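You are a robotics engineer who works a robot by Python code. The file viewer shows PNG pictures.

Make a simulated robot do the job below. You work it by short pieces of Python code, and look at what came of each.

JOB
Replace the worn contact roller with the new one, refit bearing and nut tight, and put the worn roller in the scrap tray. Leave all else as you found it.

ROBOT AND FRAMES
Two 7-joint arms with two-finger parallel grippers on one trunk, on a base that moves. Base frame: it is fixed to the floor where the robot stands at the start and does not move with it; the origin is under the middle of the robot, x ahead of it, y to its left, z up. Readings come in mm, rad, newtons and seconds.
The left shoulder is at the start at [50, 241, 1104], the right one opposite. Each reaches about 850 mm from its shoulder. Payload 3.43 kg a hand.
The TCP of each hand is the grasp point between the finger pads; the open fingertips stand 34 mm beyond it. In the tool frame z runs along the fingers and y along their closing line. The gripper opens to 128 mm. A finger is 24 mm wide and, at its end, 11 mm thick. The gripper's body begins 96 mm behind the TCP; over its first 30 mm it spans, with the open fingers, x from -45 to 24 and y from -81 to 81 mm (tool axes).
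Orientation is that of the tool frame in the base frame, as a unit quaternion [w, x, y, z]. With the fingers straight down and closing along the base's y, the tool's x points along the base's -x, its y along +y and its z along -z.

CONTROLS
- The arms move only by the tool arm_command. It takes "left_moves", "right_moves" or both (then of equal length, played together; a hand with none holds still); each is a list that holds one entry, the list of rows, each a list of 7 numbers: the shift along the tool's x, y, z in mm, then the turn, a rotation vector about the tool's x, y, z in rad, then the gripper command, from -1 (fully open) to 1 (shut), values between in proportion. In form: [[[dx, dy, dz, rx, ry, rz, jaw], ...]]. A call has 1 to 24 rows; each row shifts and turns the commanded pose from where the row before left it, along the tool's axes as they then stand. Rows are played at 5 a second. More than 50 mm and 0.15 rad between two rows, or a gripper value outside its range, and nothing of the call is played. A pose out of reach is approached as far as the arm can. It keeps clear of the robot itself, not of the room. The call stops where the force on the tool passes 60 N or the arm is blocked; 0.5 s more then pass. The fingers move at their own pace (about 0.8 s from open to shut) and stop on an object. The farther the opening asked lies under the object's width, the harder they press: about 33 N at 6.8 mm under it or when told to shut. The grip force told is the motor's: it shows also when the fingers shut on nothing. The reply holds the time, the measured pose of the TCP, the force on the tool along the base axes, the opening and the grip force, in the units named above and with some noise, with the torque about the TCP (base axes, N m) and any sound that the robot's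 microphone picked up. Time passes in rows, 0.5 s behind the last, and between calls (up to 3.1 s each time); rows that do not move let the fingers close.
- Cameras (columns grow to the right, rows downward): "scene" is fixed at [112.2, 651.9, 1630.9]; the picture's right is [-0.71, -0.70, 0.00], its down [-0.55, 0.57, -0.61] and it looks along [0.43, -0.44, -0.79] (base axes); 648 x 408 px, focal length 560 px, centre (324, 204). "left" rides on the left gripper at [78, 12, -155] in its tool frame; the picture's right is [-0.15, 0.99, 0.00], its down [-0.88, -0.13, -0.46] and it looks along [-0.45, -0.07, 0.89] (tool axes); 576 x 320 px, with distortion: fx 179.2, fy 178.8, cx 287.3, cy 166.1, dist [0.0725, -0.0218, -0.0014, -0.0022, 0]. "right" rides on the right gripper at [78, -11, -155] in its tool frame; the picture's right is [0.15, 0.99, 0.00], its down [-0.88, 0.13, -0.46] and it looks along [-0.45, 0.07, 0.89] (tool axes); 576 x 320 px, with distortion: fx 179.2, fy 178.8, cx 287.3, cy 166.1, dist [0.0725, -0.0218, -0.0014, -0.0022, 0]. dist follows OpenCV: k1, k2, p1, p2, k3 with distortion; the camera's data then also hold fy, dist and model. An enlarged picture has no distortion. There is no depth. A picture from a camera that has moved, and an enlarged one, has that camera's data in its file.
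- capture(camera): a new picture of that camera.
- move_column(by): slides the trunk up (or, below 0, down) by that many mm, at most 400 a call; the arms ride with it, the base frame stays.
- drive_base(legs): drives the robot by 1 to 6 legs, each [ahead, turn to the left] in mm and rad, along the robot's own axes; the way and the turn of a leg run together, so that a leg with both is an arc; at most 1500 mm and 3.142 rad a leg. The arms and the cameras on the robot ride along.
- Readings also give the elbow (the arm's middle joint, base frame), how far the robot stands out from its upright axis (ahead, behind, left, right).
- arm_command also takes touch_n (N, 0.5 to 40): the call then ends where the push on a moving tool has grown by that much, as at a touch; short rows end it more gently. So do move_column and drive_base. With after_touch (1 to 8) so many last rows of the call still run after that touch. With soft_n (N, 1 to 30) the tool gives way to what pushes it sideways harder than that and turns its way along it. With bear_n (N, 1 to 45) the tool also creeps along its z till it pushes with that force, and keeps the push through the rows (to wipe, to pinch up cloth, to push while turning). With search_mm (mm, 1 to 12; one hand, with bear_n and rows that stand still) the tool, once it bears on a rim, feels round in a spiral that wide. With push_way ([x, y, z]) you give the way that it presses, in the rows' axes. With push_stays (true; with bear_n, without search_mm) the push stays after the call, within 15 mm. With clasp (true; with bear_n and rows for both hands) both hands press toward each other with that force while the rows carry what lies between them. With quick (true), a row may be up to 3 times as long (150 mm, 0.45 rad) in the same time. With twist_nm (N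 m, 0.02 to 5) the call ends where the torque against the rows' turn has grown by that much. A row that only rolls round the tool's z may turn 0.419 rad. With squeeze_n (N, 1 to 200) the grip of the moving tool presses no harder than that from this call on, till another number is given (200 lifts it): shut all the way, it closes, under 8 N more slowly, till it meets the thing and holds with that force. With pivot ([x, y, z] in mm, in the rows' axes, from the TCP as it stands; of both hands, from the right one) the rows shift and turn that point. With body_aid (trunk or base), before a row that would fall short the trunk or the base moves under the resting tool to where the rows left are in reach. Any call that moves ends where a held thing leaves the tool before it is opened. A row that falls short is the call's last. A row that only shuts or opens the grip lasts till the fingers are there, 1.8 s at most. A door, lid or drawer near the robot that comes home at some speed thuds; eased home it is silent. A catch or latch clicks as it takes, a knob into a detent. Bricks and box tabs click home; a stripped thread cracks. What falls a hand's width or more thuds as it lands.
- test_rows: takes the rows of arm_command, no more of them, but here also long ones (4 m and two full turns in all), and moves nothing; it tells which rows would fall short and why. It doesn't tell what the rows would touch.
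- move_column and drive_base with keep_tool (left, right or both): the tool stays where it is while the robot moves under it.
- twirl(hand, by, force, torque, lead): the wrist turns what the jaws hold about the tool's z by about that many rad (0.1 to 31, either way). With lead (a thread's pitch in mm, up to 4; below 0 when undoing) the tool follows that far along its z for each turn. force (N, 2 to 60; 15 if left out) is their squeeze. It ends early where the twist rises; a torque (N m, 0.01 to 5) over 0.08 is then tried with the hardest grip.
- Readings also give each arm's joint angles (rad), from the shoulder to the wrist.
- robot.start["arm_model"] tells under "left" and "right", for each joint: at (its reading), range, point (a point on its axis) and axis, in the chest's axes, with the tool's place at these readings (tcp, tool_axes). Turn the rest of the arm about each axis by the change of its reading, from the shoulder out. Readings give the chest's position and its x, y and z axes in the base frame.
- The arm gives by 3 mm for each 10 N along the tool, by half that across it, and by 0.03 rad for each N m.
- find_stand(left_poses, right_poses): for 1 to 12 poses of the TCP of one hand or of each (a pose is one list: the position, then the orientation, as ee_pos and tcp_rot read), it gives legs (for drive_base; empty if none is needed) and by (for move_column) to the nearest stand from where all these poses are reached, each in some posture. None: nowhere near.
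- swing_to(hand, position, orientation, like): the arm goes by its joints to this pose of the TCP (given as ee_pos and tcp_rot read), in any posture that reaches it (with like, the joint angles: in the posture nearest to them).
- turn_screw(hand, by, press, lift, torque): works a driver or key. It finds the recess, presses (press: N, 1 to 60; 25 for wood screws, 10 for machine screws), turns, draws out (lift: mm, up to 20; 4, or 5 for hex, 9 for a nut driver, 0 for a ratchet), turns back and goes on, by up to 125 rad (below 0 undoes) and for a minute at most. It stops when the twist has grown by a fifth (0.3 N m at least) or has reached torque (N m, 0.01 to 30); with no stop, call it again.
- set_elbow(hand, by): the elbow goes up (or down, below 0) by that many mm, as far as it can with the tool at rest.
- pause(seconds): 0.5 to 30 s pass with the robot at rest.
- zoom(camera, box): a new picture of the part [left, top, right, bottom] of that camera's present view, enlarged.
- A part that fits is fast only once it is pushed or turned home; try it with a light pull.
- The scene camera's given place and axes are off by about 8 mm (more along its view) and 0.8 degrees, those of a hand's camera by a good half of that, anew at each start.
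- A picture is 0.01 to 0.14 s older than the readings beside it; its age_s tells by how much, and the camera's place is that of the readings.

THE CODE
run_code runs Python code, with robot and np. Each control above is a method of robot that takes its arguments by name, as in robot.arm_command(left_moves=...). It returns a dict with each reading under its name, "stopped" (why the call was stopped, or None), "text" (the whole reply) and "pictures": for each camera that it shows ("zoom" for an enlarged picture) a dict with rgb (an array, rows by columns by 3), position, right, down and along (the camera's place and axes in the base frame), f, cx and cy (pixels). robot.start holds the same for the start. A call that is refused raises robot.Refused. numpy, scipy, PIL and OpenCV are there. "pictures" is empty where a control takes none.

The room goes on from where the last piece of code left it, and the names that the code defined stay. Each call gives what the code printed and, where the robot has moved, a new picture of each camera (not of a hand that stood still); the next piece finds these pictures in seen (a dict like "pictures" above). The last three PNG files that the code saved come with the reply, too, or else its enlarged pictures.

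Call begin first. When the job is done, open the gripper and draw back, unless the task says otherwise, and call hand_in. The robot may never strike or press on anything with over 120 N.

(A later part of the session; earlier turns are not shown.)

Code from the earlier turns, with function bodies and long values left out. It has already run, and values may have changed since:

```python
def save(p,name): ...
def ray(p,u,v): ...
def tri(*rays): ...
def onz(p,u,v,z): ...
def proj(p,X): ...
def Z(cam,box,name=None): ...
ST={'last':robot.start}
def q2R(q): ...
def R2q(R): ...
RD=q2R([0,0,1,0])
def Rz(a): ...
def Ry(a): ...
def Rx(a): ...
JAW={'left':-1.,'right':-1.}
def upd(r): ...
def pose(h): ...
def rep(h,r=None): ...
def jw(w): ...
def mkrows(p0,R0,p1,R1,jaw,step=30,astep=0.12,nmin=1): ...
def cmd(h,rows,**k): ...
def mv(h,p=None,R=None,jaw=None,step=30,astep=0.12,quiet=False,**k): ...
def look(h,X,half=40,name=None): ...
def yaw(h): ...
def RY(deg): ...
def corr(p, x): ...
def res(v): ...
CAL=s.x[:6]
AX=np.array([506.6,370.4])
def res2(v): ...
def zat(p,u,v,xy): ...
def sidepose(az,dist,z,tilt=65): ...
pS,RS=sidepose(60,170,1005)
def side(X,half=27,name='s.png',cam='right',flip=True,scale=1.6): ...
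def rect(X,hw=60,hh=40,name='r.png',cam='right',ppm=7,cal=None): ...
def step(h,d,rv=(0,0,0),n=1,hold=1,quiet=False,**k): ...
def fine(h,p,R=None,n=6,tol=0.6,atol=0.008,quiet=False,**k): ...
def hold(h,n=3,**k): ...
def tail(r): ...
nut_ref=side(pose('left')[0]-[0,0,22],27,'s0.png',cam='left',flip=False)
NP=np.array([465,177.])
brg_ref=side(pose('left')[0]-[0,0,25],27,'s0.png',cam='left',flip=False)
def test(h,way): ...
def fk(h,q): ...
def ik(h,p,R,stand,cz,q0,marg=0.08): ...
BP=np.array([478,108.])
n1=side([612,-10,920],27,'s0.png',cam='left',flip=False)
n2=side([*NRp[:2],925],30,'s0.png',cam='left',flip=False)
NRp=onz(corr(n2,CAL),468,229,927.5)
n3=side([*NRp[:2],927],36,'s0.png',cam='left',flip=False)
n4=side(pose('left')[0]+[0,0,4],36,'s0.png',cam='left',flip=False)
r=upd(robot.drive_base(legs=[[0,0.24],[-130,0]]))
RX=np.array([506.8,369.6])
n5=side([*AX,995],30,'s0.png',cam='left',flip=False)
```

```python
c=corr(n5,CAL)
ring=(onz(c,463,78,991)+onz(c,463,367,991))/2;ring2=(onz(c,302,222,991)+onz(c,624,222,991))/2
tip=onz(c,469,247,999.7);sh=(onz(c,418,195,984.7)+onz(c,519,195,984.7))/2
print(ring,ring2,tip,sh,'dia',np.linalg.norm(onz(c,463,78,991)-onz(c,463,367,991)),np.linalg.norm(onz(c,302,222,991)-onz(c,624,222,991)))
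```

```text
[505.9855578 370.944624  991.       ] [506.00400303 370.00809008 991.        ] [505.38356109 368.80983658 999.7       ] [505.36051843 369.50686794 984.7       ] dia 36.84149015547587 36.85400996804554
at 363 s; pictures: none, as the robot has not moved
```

```python
RX=np.array([506.5,368.4])
fine('left',[*RX,988],RY(100),tol=0.6,atol=0.006,touch_n=6)
r=step('left',[0,0,-17],n=17,hold=0,touch_n=5)
rect([*AX,925],hw=60,hh=40,name='r0.png')
n6=side([*AX,990],30,'s0.png',cam='left',flip=False)
```

```text
left pos [504.8, 368.4, 987.7] q [-0.003, 0.766, -0.643, -0.003] F [-0.5, 0.2, -2.5] M [-0.01, 0.02, -0.04] w 55.2 ff 32.2 stop None
left pos [505.8, 366.2, 985.7] q [-0.003, 0.766, -0.643, -0.003] F [-1.4, 0.0, -1.1] M [-0.07, 0.01, 0.0] w 55.2 ff 32.9 stop stopped in row 6 (left hand): the force on the tool changed by as much as was asked; the commanded pose now lies on the row's line, as far along as the tool got
at 368 s; pictures: scene, left, r0.png, s0.png
```

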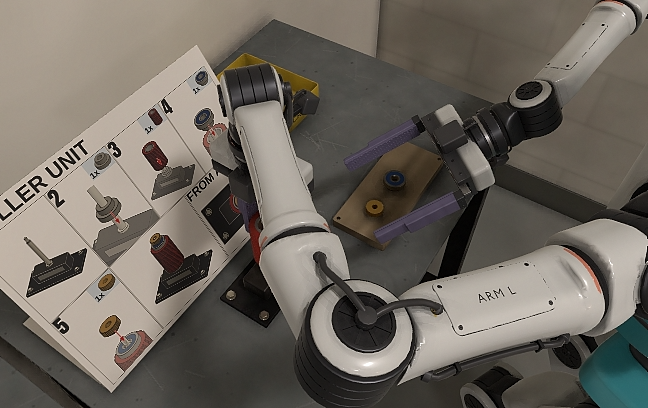

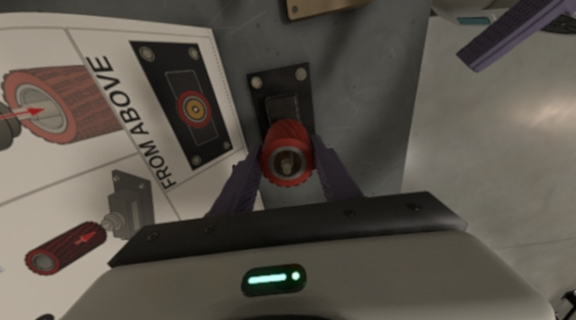

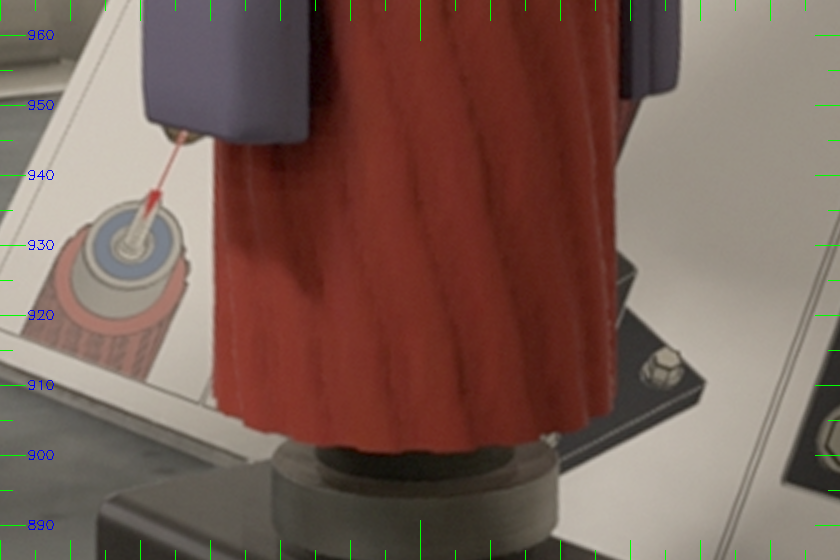

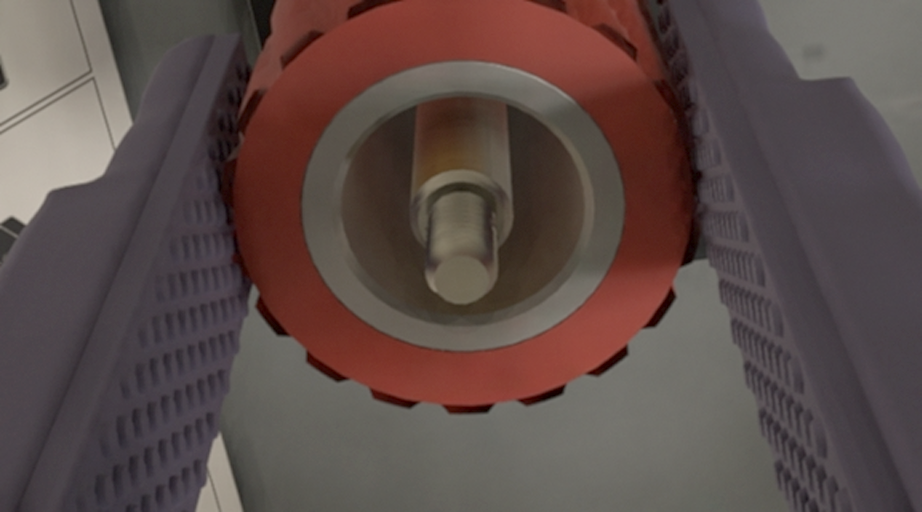

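```python
r=step('left',[0.3,1.8,0.3],n=2,hold=2)
for i in range(8):
    r=step('left',[0,0,-1.7],n=2,hold=0,touch_n=7)
    if r['stopped']: break
rect([*AX,925],hw=60,hh=40,name='r0.png');
```

```text
left pos [506.1, 366.7, 986.0] q [0.0, 0.766, -0.642, 0.0] F [0.1, -2.9, -3.3] M [-0.22, 0.04, 0.02] w 55.2 ff 33.2 stop None
left pos [506.0, 368.2, 985.2] q [0.0, 0.766, -0.643, 0.0] F [-0.3, -3.9, -1.3] M [-0.22, 0.07, -0.03] w 55.2 ff 33.2 stop None
left pos [505.4, 368.1, 982.9] q [0.0, 0.766, -0.642, 0.0] F [-0.4, -3.2, -1.0] M [-0.24, 0.07, 0.03] w 55.2 ff 32.5 stop None
left pos [505.7, 368.4, 983.5] q [0.0, 0.766, -0.642, 0.002] F [0.6, -3.6, 0.4] M [-0.32, -0.01, 0.01] w 55.2 ff 33.3 stop None
left pos [507.2, 367.9, 980.9] q [0.0, 0.766, -0.643, 0.001] F [-1.6, -1.2, 0.0] M [-0.24, 0.05, 0.02] w 55.2 ff 33.5 stop None
left pos [506.4, 367.8, 978.8] q [0.0, 0.766, -0.642, 0.0] F [0.2, -2.8, -0.4] M [-0.26, 0.05, 0.02] w 55.2 ff 33.3 stop None
left pos [506.2, 367.6, 977.0] q [0.0, 0.766, -0.642, 0.0] F [-2.1, -1.9, -0.5] M [-0.24, 0.08, -0.01] w 55.2 ff 32.6 stop None
left pos [507.6, 368.4, 975.8] q [-0.001, 0.766, -0.642, 0.0] F [-0.5, -1.9, 1.8] M [-0.22, 0.04, 0.0] w 55.2 ff 33.0 stop None
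left pos [507.6, 368.5, 975.8] q [0.0, 0.766, -0.642, 0.001] F [-1.6, -1.2, 5.6] M [-0.2, 0.13, -0.03] w 55.2 ff 33.4 stop None
at 374 s; pictures: scene, left, r0.png
```

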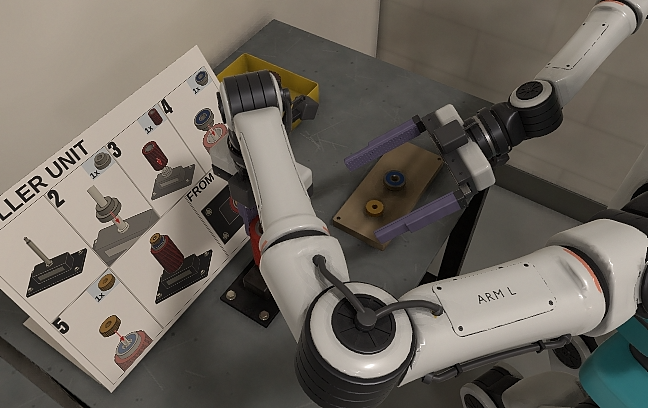

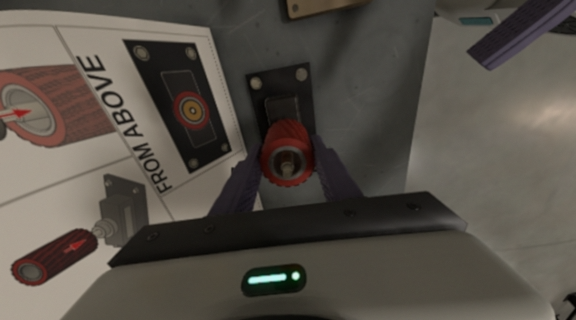

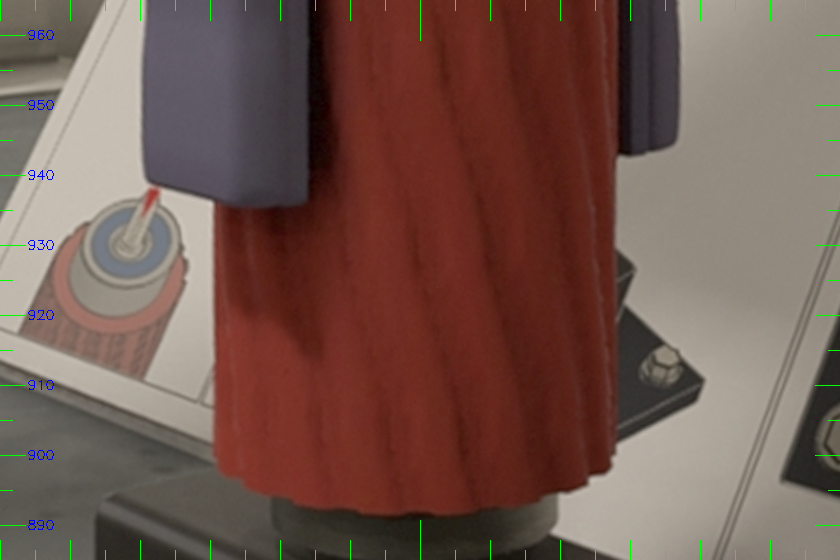

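```python
step('left',[-0.5,-0.8,1.0],hold=1)
JAW['left']=jw(60);hold('left',3)
JAW['left']=jw(78);hold('left',2)
mv('left',[506,369.5,1030],RY(100),step=15)
rect([*AX,1000],name='r0.png')
rect([*AX,925],hw=60,hh=50,name='r1.png')
side([*AX,985],30,'s0.png',cam='left',flip=False);
```

```text
left pos [507.7, 368.5, 975.8] q [0.0, 0.766, -0.642, 0.0] F [-1.9, -2.7, 2.7] M [-0.24, 0.1, 0.02] w 55.2 ff 33.5 stop None
left pos [505.9, 369.1, 975.1] q [0.0, 0.766, -0.642, 0.0] F [-0.4, -0.2, 0.3] M [0.05, -0.01, 0.0] w 59.9 ff 0.0 stop None
left pos [505.9, 369.1, 975.1] q [0.0, 0.766, -0.642, 0.0] F [0.9, -0.8, -0.1] M [-0.01, -0.01, 0.01] w 77.6 ff 0.0 stop None
left pos [506.2, 370.2, 1029.5] q [0.001, 0.766, -0.642, 0.001] F [-0.5, 1.3, 0.4] M [0.0, -0.01, 0.03] w 77.6 ff 0.0 stop None
at 379 s; pictures: scene, left, r0.png, r1.png, s0.png
```

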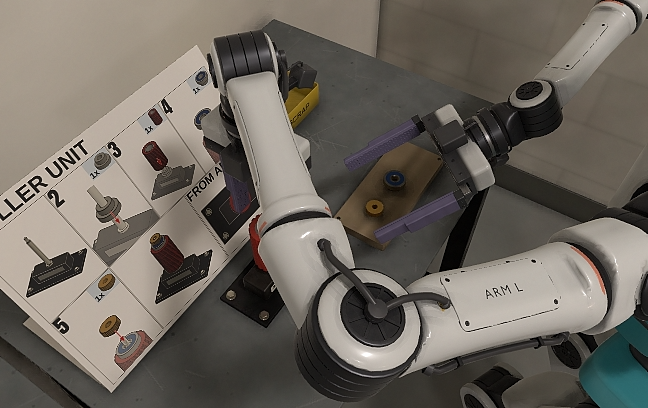

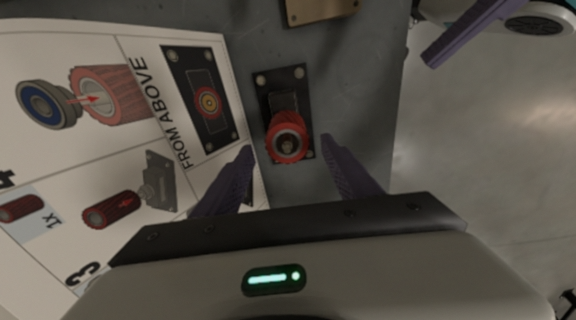

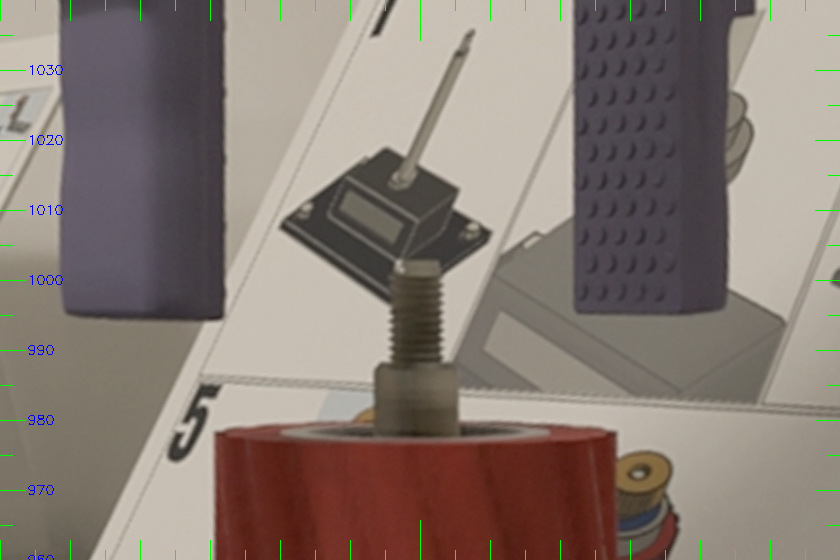

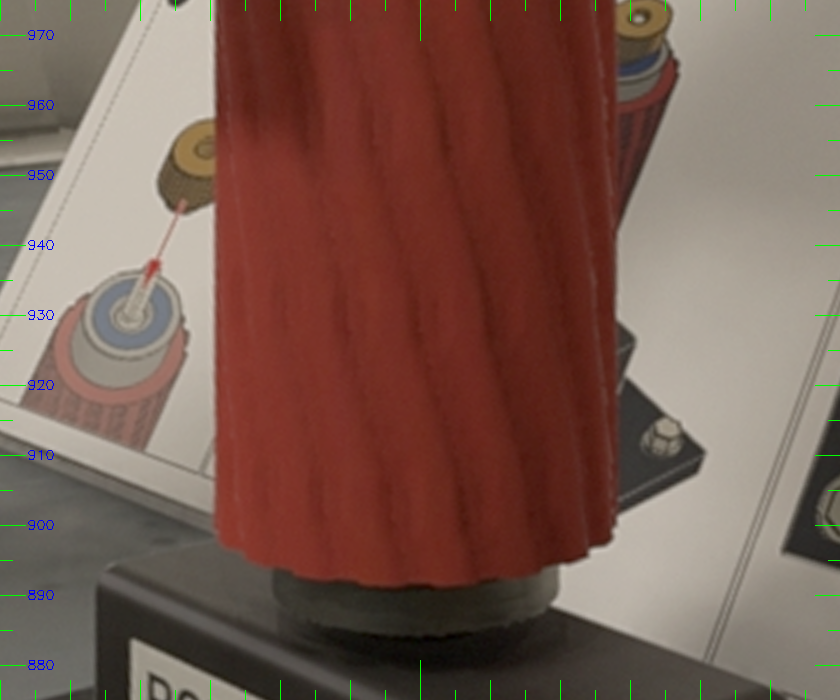

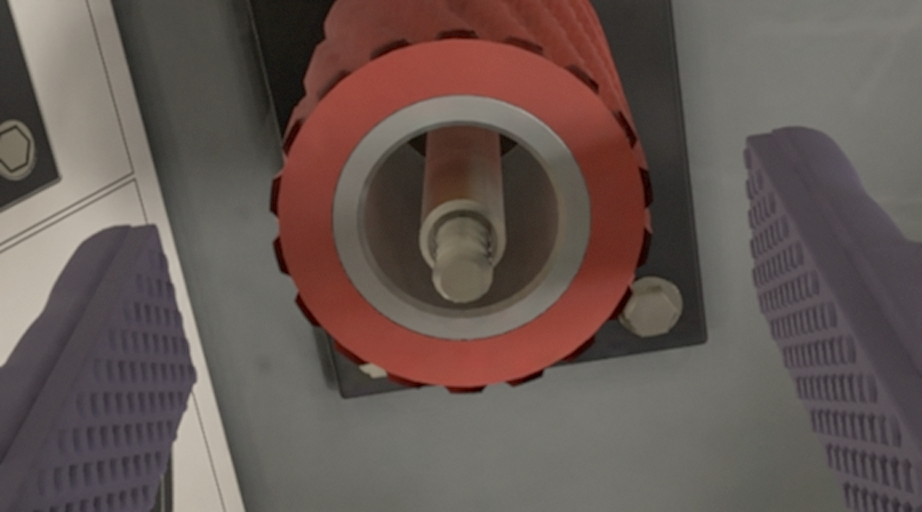

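```python
mv('left',[506,369.5,1085],RY(100),step=20)
mv('right',[400,-125,1060],Rz(np.radians(70))@Ry(np.radians(-60))@RD,step=25,astep=0.08)
JAW['left']=jw(56)
mv('left',[*BP,1060],RY(100),step=30)
mv('left',[477.8,108.5,940],RY(100),step=20)
fine('left',[477.8,108.5,912.6],RY(100),tol=0.7,atol=0.006,step=8,touch_n=6)
b1=side(pose('left')[0]-[0,0,25],27,'s0.png',cam='left',flip=False);b1['tp'],b1['tR']=pose('left')
print(b1['cx'],b1['cy'],brg_ref['cx'],brg_ref['cy'])
rect([*BP,885],name='r0.png');
```

```text
left pos [504.5, 366.9, 1083.2] q [-0.001, 0.763, -0.647, -0.004] F [0.1, 0.1, 0.3] M [-0.01, -0.01, -0.05] w 77.6 ff 0.1 stop None
right pos [400.8, -125.2, 1059.1] q [0.412, -0.494, 0.71, 0.286] F [-0.3, 0.2, -0.1] M [-0.03, 0.01, 0.0] w 127.7 ff 0.0 stop None
left pos [479.3, 108.7, 1060.0] q [-0.002, 0.766, -0.643, -0.001] F [0.3, 0.2, -0.5] M [-0.03, 0.01, 0.01] w 55.6 ff 0.2 stop None
left pos [478.3, 107.0, 940.1] q [-0.001, 0.769, -0.64, -0.001] F [0.0, -0.2, 0.2] M [0.01, 0.03, -0.05] w 55.6 ff 0.1 stop None
left pos [478.0, 109.0, 912.4] q [-0.001, 0.766, -0.643, 0.0] F [-0.2, 1.1, 0.2] M [0.02, -0.03, 0.03] w 55.6 ff 0.0 stop None
448.32 369.92 448.8 360.48
at 390 s; pictures: scene, right, left, s0.png, r0.png
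```

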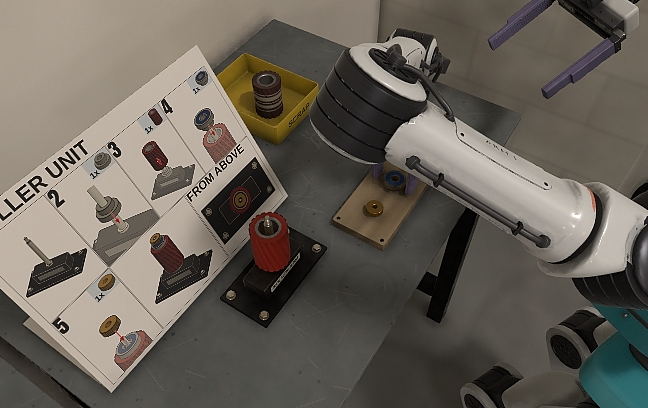

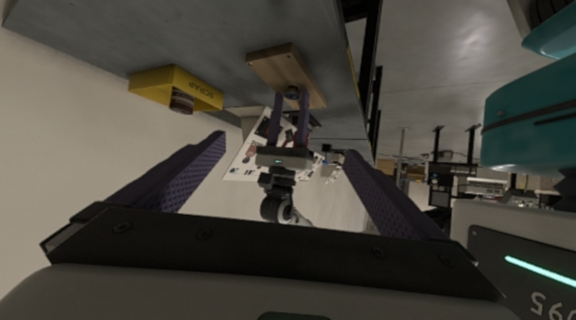

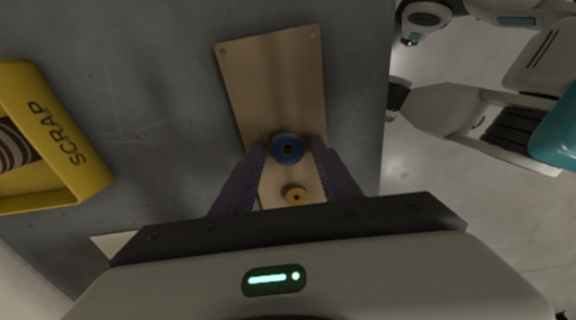

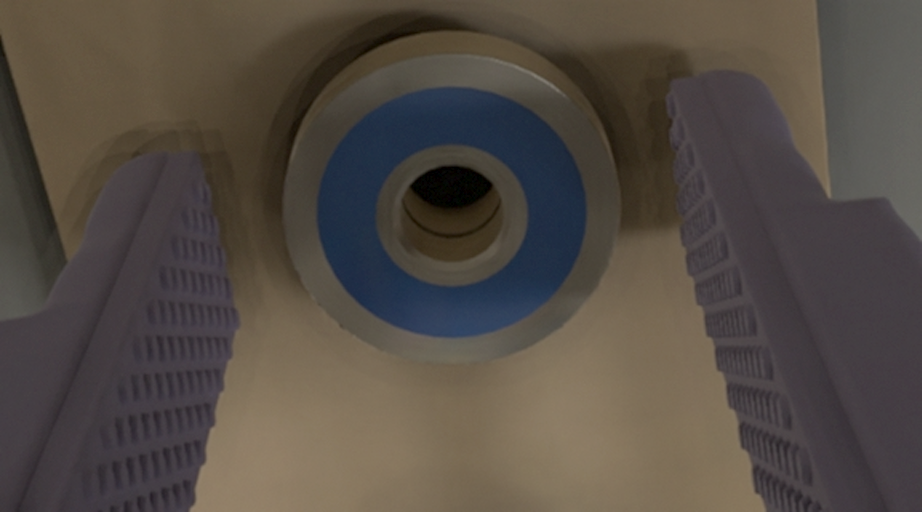

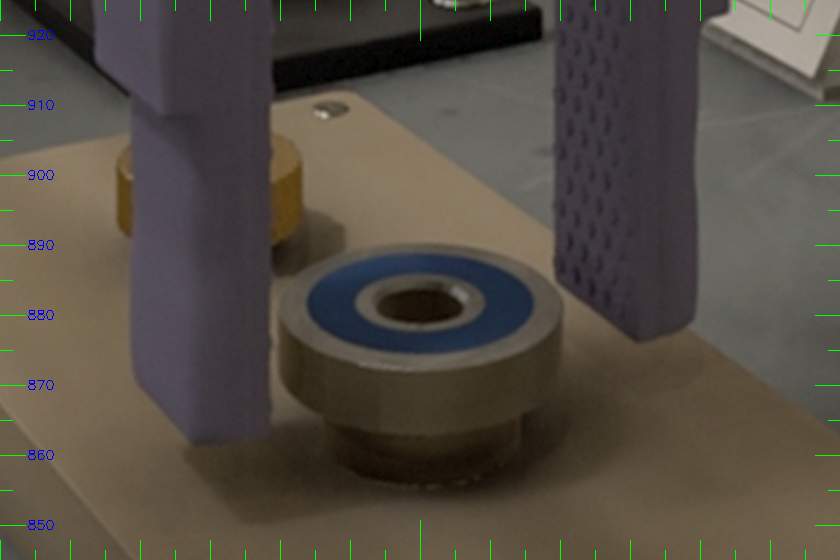

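```python
fine('left',[477.5,108.2,913.4],RY(100),tol=0.6,atol=0.006,n=3)
JAW['left']=jw(44);hold('left',2)
JAW['left']=1.0
hold('left',6,squeeze_n=25)
BG2=pose('left')
step('left',[0,0,20],n=4,hold=1)
mv('left',[*BP,1090],RY(100),step=30)
mv('left',[505.6,369.8,1090],RY(100),step=25)
mv('right',pS+[0,-20,20],RS,step=25,astep=0.08)
mv('right',pS,RS,step=25,astep=0.08)
fine('left',[505.6,369.8,1054],RY(100),tol=0.6,atol=0.006,step=8,touch_n=5)
b2=side(pose('left')[0]-[0,0,25],27,'s0.png',cam='left',flip=False);b2['tp'],b2['tR']=pose('left');print(b2['cx'],b2['cy'])
rect([*AX,1000],name='r0.png');
```

```text
left pos [477.4, 107.3, 914.6] q [0.002, 0.765, -0.644, -0.001] F [0.0, -0.8, 0.4] M [-0.02, -0.02, -0.01] w 55.6 ff 0.1 stop None
left pos [477.4, 107.1, 914.2] q [0.002, 0.765, -0.644, -0.001] F [1.1, -0.2, -0.1] M [-0.02, 0.0, 0.02] w 43.9 ff 0.1 stop None
left pos [477.4, 107.1, 914.1] q [0.002, 0.768, -0.641, 0.0] F [-0.6, 0.6, -0.5] M [0.02, -0.03, 0.02] w 38.7 ff 22.7 stop None
left pos [477.8, 108.0, 932.6] q [0.002, 0.768, -0.641, 0.001] F [0.2, -0.1, -1.6] M [-0.02, 0.01, 0.02] w 38.7 ff 23.0 stop None
left pos [479.1, 108.3, 1090.8] q [-0.002, 0.765, -0.644, 0.002] F [0.0, 0.9, -1.0] M [0.02, -0.01, 0.0] w 38.7 ff 22.7 stop None
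left pos [504.1, 366.7, 1090.0] q [0.001, 0.767, -0.642, -0.002] F [0.4, -0.1, -1.8] M [0.03, -0.02, 0.01] w 38.7 ff 22.4 stop None
right pos [420.3, 203.8, 1024.6] q [0.465, -0.423, 0.73, 0.268] F [0.9, 1.0, 0.3] M [0.05, 0.0, 0.0] w 127.7 ff 0.0 stop None
right pos [422.0, 222.2, 1006.7] q [0.464, -0.421, 0.731, 0.271] F [1.3, -0.3, 1.2] M [0.02, 0.0, 0.05] w 127.7 ff 0.0 stop None
left pos [506.6, 372.7, 1052.5] q [0.0, 0.765, -0.644, 0.001] F [-0.4, 0.3, -1.8] M [-0.03, 0.06, 0.01] w 38.7 ff 22.5 stop None
476.8 350.88000000000005
at 410 s; pictures: scene, right, left, s0.png, r0.png
```

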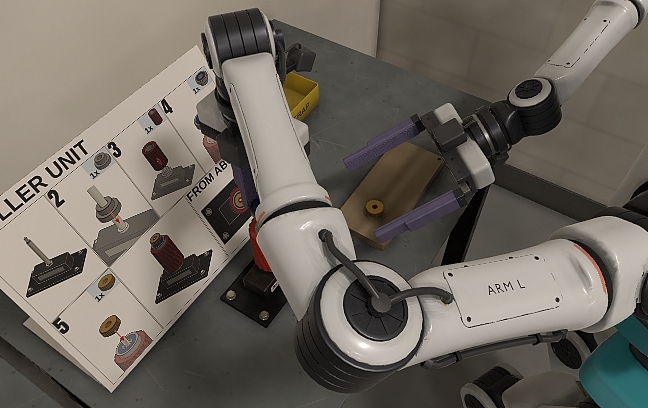

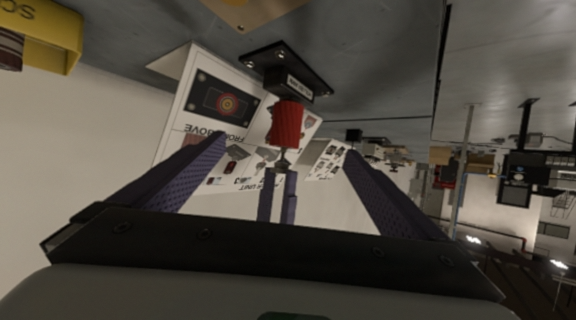

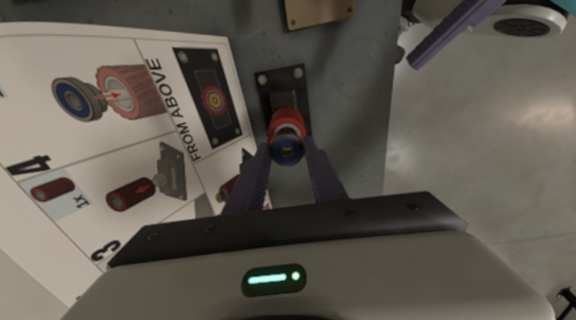

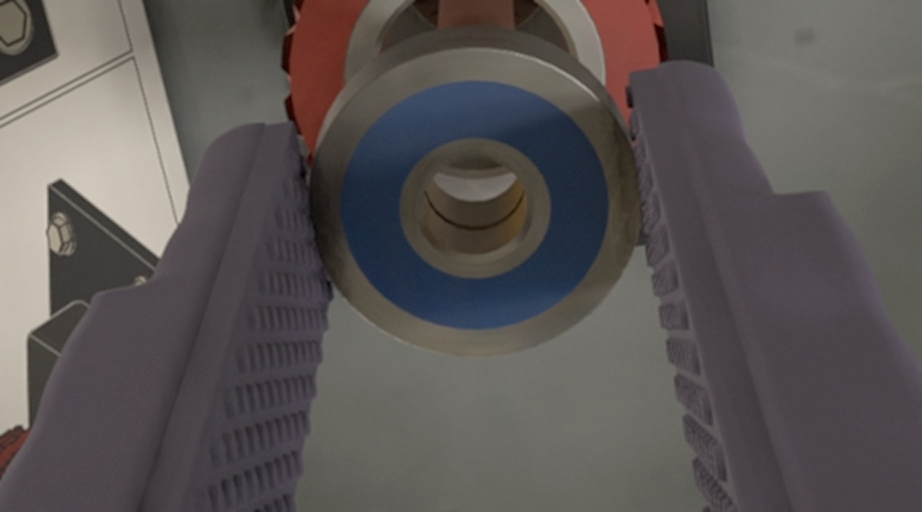

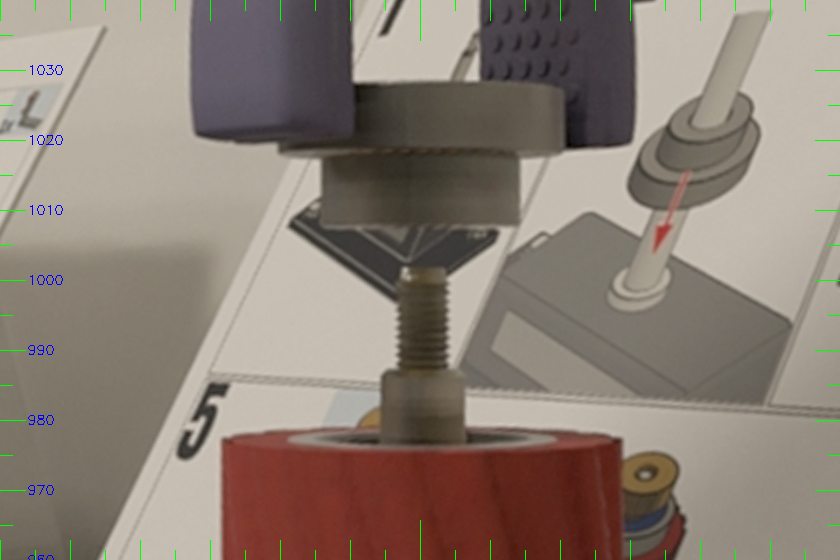

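```python
def servo_down(h,xy,zend,dz=1.5,fmax=6,n=40,gain=0.35,fg=0.12):
    for i in range(n):
        p=pose(h)[0];F=np.array(ST['last'][h+'_ft_force'])
        if p[2]<=zend: break
        e=np.array(xy)-p[:2]
        lat=np.clip(gain*e,-0.7,0.7) if np.linalg.norm(F[:2])<2 else np.clip(fg*F[:2],-0.6,0.6)
        r=step(h,[*lat,-dz],n=1,hold=0,touch_n=fmax,quiet=True)
        print(r[h+'_ee_pos'],r[h+'_ft_force'],r[h+'_moment'],'STOP' if r['stopped'] else '')
        if r['stopped'] or r[h+'_ft_force'][2]>fmax: break
    return r
BX=[505.3,369.2]
fine('left',[*BX,1051],RY(100),tol=1.0,atol=0.01,step=8,touch_n=5)
r=servo_down('left',BX,1036)
rect([*AX,1000],name='r0.png')
side(pose('left')[0]-[0,0,25],27,'s0.png',cam='left',flip=False);
```

```text
left pos [505.6, 369.5, 1050.5] q [-0.004, 0.765, -0.644, -0.004] F [0.2, 1.0, -1.5] M [-0.03, 0.02, 0.0] w 38.7 ff 22.2 stop None
[504.8, 368.6, 1050.4] [-0.7, 0.2, -0.7] [0.03, 0.01, -0.05] 
[505.6, 368.1, 1048.7] [0.0, -0.2, -1.2] [0.0, -0.02, 0.02] 
[504.6, 368.2, 1048.4] [-0.1, -0.9, -1.0] [0.02, 0.0, -0.01] 
[506.2, 368.6, 1046.3] [0.1, 0.2, -1.3] [0.01, -0.01, 0.0] 
[505.1, 370.0, 1043.9] [-0.8, -0.3, -2.0] [-0.01, 0.02, -0.01] 
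[504.8, 368.5, 1043.0] [-0.1, -0.8, -0.6] [-0.03, 0.01, 0.01] 
[505.7, 369.5, 1041.3] [-0.2, 0.0, -1.2] [-0.01, 0.02, -0.01] 
[505.8, 369.9, 1040.7] [1.0, 0.0, -0.1] [0.02, 0.01, -0.02] 
[504.5, 369.8, 1038.4] [-0.2, -0.3, -1.1] [-0.01, -0.02, -0.02] 
[505.6, 369.3, 1036.8] [0.3, -0.6, -1.8] [-0.02, 0.0, 0.01] 
[506.0, 369.6, 1034.8] [0.1, -0.2, -0.8] [0.02, -0.01, -0.01]
at 419 s; pictures: scene, left, r0.png, s0.png
```

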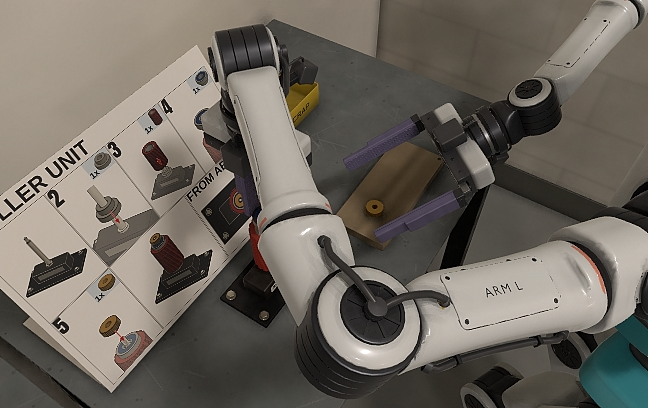

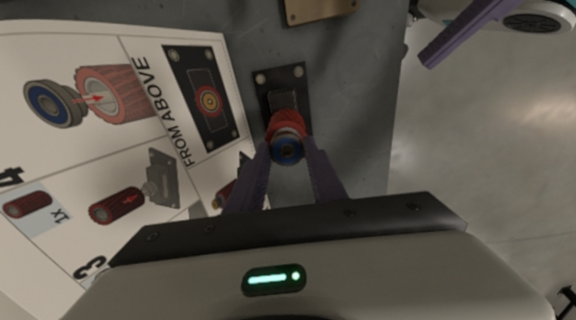

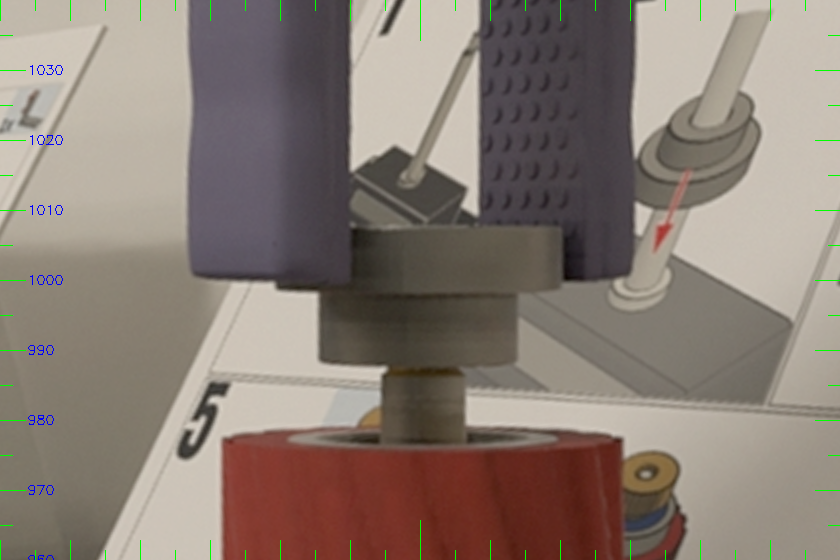

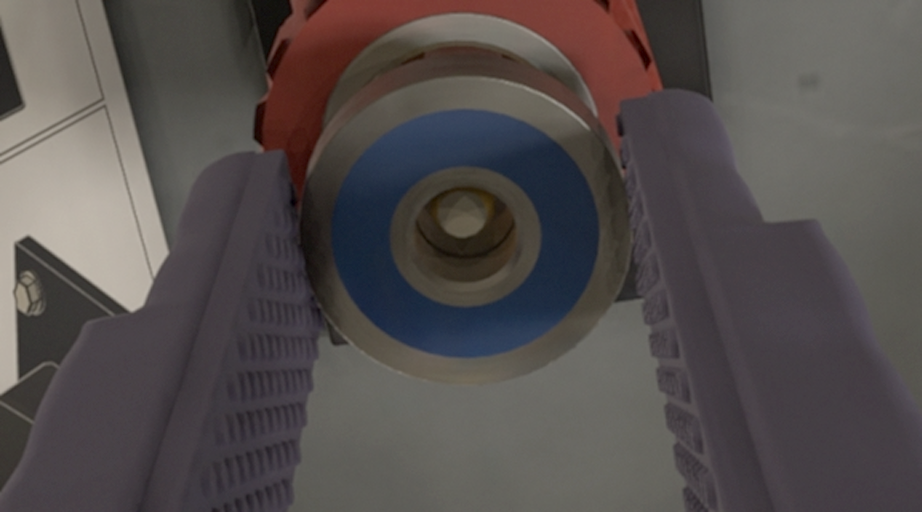

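```python
r=servo_down('left',[506.4,369.2],1013,dz=1.3,fmax=7)
rect([*AX,1000],name='r0.png');
```

```text
[506.0, 370.1, 1033.1] [0.2, 0.0, -0.5] [0.01, -0.02, 0.02] 
[505.5, 369.5, 1032.8] [1.0, -0.9, -0.2] [-0.01, -0.02, 0.01] 
[504.8, 369.3, 1031.2] [1.2, -0.3, -0.6] [-0.01, -0.02, -0.03] 
[506.3, 369.4, 1029.0] [0.2, 0.2, -0.5] [0.03, 0.04, -0.03] 
[505.9, 368.6, 1028.0] [-0.8, 0.3, -2.1] [0.0, 0.0, 0.0] 
[506.0, 369.0, 1027.6] [-0.6, -0.9, -1.1] [-0.03, 0.06, -0.01] 
[505.9, 369.4, 1026.2] [-2.4, 0.2, -0.2] [0.04, 0.07, -0.01] 
[506.6, 369.2, 1025.0] [-1.3, 0.5, -1.3] [-0.01, 0.02, 0.0] 
[505.5, 369.8, 1023.3] [-0.7, 0.1, -1.2] [-0.03, 0.03, 0.01] 
[505.2, 368.2, 1022.6] [-1.6, 1.4, -1.5] [0.04, 0.08, -0.01] 
[506.4, 370.5, 1021.6] [-0.5, 0.5, -1.0] [0.02, 0.02, 0.0] 
[505.6, 368.0, 1019.5] [-0.1, 3.0, -0.4] [0.11, 0.01, 0.02] 
[506.3, 370.1, 1018.6] [-0.1, 0.1, -0.9] [0.0, 0.0, -0.01] 
[506.2, 369.6, 1017.0] [0.9, 1.4, 0.3] [0.02, -0.01, -0.01] 
[506.6, 368.9, 1015.4] [-0.9, 2.0, -0.4] [0.04, 0.02, -0.01] 
[506.4, 369.2, 1015.0] [-1.4, 3.0, 0.7] [0.05, 0.07, 0.01] 
[506.4, 369.2, 1015.0] [-0.2, 1.4, 1.8] [0.03, 0.04, 0.03] 
[506.3, 369.2, 1014.9] [-0.7, 1.2, 4.4] [-0.08, 0.07, -0.01] 
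[506.2, 369.1, 1014.8] [-0.3, 0.9, 8.7] [0.0, 0.16, -0.02]
at 430 s; pictures: scene, left, r0.png
```

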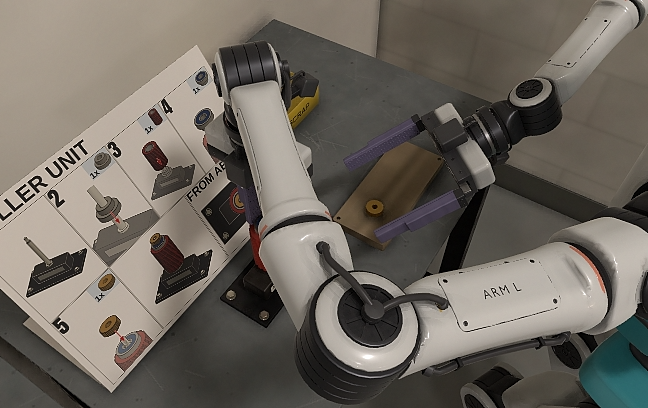

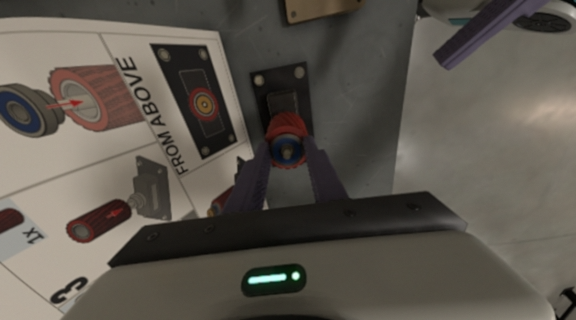

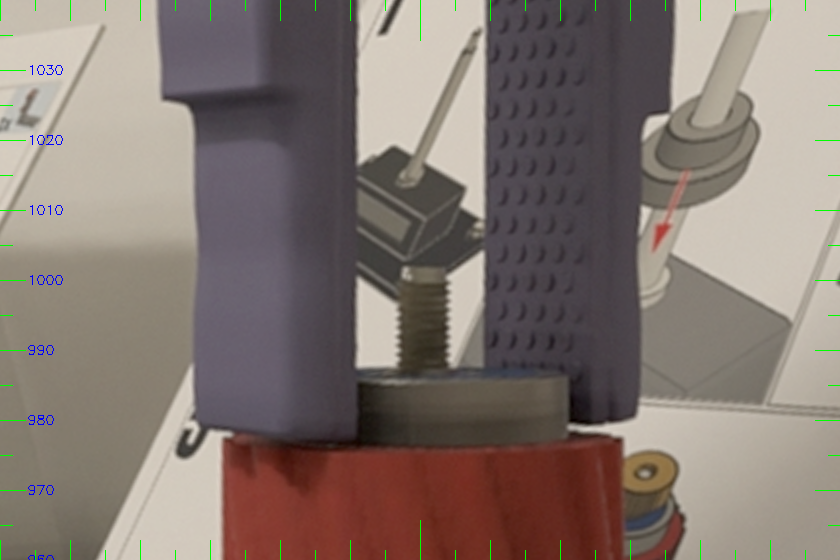

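```python
step('left',[0,0,2.5],hold=1)
JAW['left']=jw(46);hold('left',3)
JAW['left']=jw(56);hold('left',2)
mv('left',[506,369.5,1055],RY(100),step=15)
rect([*AX,1000],name='r0.png')
mv('left',[506,369.5,1085],RY(100),step=20)
mv('right',[400,-125,1060],Rz(np.radians(70))@Ry(np.radians(-60))@RD,step=25,astep=0.08)
JAW['left']=jw(46)
mv('left',[*NP,1060],RY(100),step=30)
mv('left',[465.2,176.7,930],RY(100),step=20)
fine('left',[465.2,176.7,905],RY(100),tol=0.7,atol=0.006,step=8,touch_n=5)
u1=side(pose('left')[0]-[0,0,22],27,'s0.png',cam='left',flip=False);u1['tp'],u1['tR']=pose('left')
print(u1['cx'],u1['cy'],nut_ref['cx'],nut_ref['cy'])
rect([*NP,885],name='r1.png');
```

```text
left pos [506.2, 369.2, 1014.8] q [-0.003, 0.765, -0.644, -0.004] F [0.5, 1.5, 1.3] M [-0.01, 0.03, 0.0] w 38.7 ff 22.2 stop None
left pos [506.3, 367.8, 1012.8] q [-0.003, 0.765, -0.644, -0.003] F [0.0, -0.8, 0.4] M [-0.06, -0.03, -0.02] w 45.9 ff 0.2 stop None
left pos [506.2, 367.8, 1012.7] q [-0.003, 0.765, -0.644, -0.003] F [0.3, 0.1, 0.5] M [-0.02, 0.03, 0.01] w 55.8 ff 0.1 stop None
left pos [503.9, 370.5, 1053.7] q [0.001, 0.765, -0.644, 0.002] F [0.4, 1.0, 0.8] M [0.0, 0.01, -0.01] w 55.8 ff 0.0 stop None
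left pos [508.5, 370.1, 1085.9] q [0.001, 0.768, -0.641, 0.001] F [-0.5, -0.7, -0.7] M [-0.01, 0.03, -0.01] w 55.8 ff 0.1 stop None
right pos [398.4, -124.5, 1059.7] q [0.413, -0.494, 0.71, 0.284] F [0.4, -0.8, 0.4] M [0.04, 0.01, -0.02] w 127.7 ff 0.1 stop None
left pos [460.6, 176.4, 1058.1] q [-0.003, 0.766, -0.643, -0.002] F [-0.1, -0.4, 0.0] M [0.01, 0.02, -0.02] w 46.2 ff 0.2 stop None
left pos [467.0, 177.6, 929.9] q [0.002, 0.766, -0.643, 0.0] F [-0.2, -0.5, 0.3] M [-0.02, -0.01, 0.01] w 46.2 ff 0.1 stop None
left pos [465.1, 175.1, 904.6] q [-0.003, 0.765, -0.644, 0.003] F [-1.2, -0.2, 0.6] M [-0.03, 0.03, 0.01] w 46.2 ff 0.0 stop None
453.6 360.0 457.76000000000005 350.88000000000005
at 446 s; pictures: scene, right, left, r0.png, s0.png, r1.png
```

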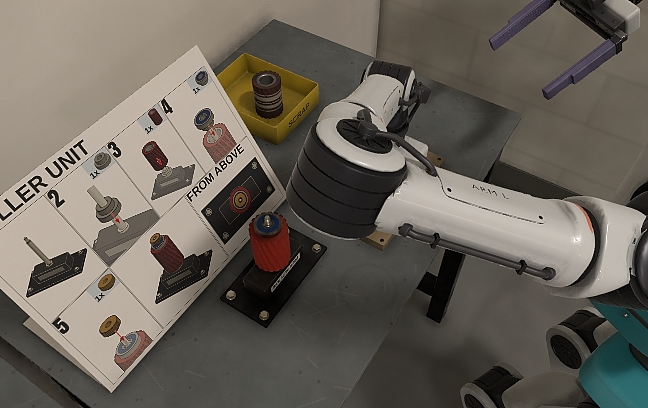

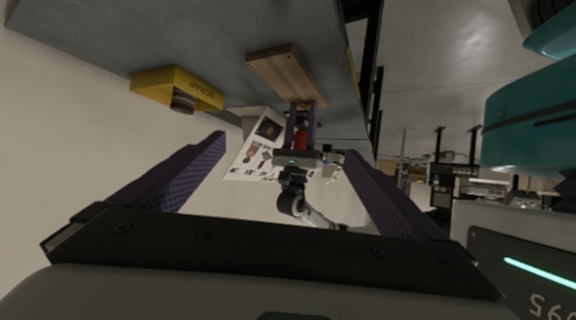

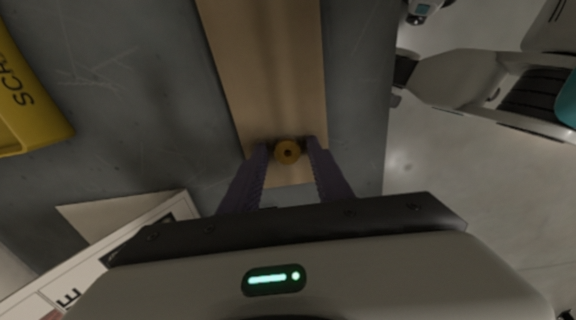

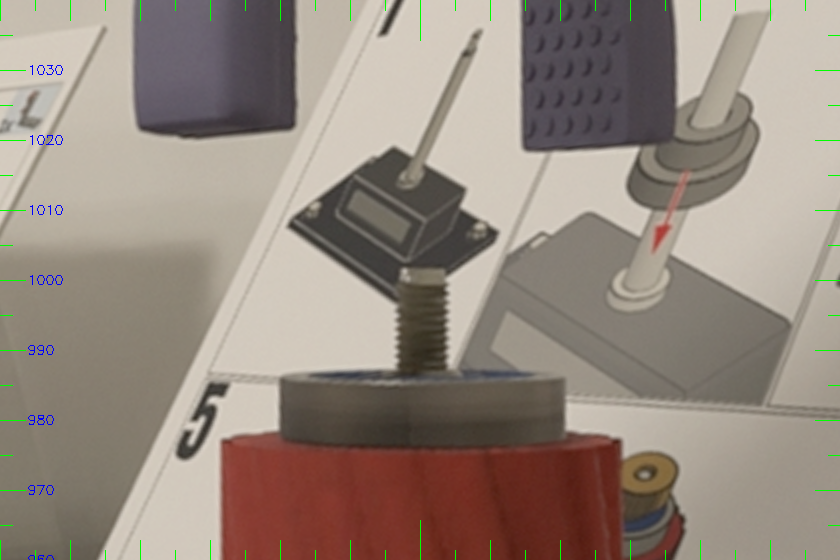

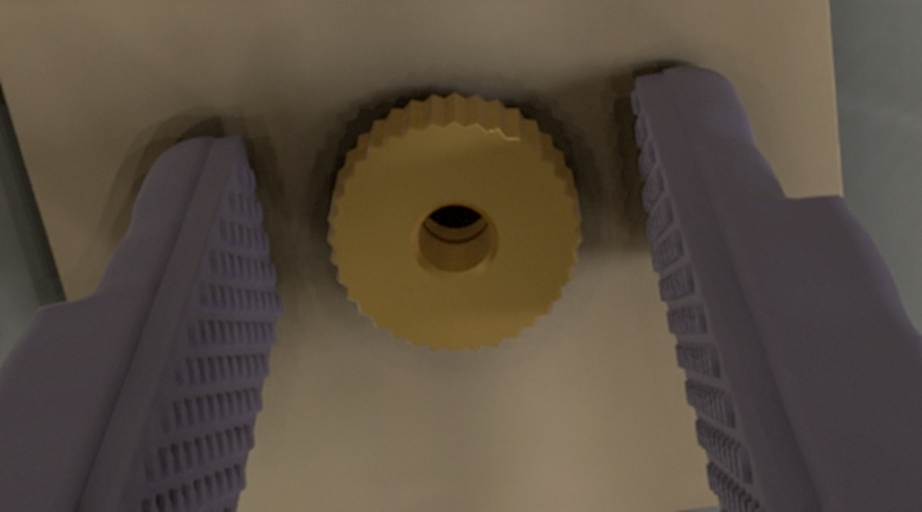

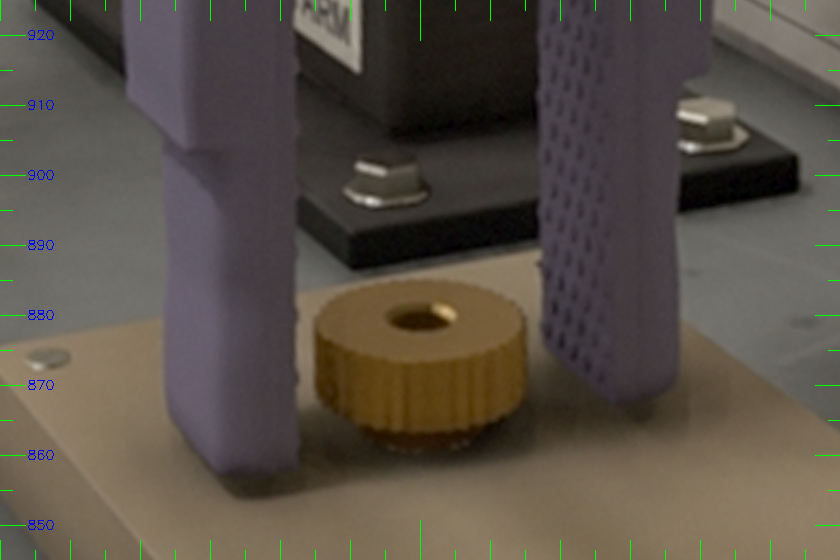

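```python
JAW['left']=jw(35);hold('left',2)
JAW['left']=1.0
hold('left',6,squeeze_n=20)
NG2=pose('left')
step('left',[0,0,20],n=4,hold=1)
mv('left',[*NP,1085],RY(100),step=30)
mv('left',[505.8,369.6,1080],RY(100),step=25)
mv('right',pS+[0,-20,20],RS,step=25,astep=0.08)
mv('right',pS,RS,step=25,astep=0.08)
fine('left',[506,369.5,1046],RY(100),tol=0.8,atol=0.006,step=8,touch_n=5,n=8)
u2=side(pose('left')[0]-[0,0,22],27,'s0.png',cam='left',flip=False);u2['tp'],u2['tR']=pose('left');print(u2['cx'],u2['cy'])
rect([*AX,1005],name='r0.png');
```

```text
left pos [465.4, 174.9, 904.7] q [-0.003, 0.766, -0.643, -0.003] F [-0.1, -1.4, -0.6] M [0.02, 0.0, -0.01] w 35.4 ff 0.2 stop None
left pos [465.9, 176.3, 904.2] q [-0.003, 0.765, -0.644, 0.0] F [-0.2, 0.8, -0.2] M [-0.01, 0.01, 0.0] w 28.8 ff 17.2 stop None
left pos [464.2, 176.5, 924.4] q [-0.002, 0.765, -0.644, -0.001] F [0.1, 0.9, -0.6] M [0.0, 0.0, -0.04] w 28.8 ff 17.3 stop None
left pos [467.4, 178.5, 1084.6] q [0.002, 0.768, -0.641, 0.0] F [0.4, -0.5, 0.2] M [-0.02, 0.03, -0.01] w 28.8 ff 17.5 stop None
left pos [506.8, 369.5, 1081.3] q [0.001, 0.766, -0.643, -0.001] F [-0.1, 0.5, -0.8] M [0.01, 0.01, 0.01] w 28.8 ff 17.8 stop None
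right pos [419.9, 202.2, 1023.8] q [0.463, -0.425, 0.729, 0.269] F [0.1, -0.2, 0.5] M [-0.03, 0.01, 0.01] w 127.7 ff 0.0 stop None
right pos [420.9, 224.7, 1004.5] q [0.469, -0.421, 0.728, 0.269] F [-0.4, 0.1, -0.1] M [0.02, -0.03, 0.0] w 127.7 ff 0.0 stop None
left pos [507.4, 369.6, 1045.5] q [0.0, 0.764, -0.645, 0.001] F [0.3, 0.6, -0.6] M [0.0, -0.02, 0.01] w 28.8 ff 17.1 stop None
467.36000000000007 350.88000000000005
at 465 s; pictures: scene, right, left, s0.png, r0.png
```

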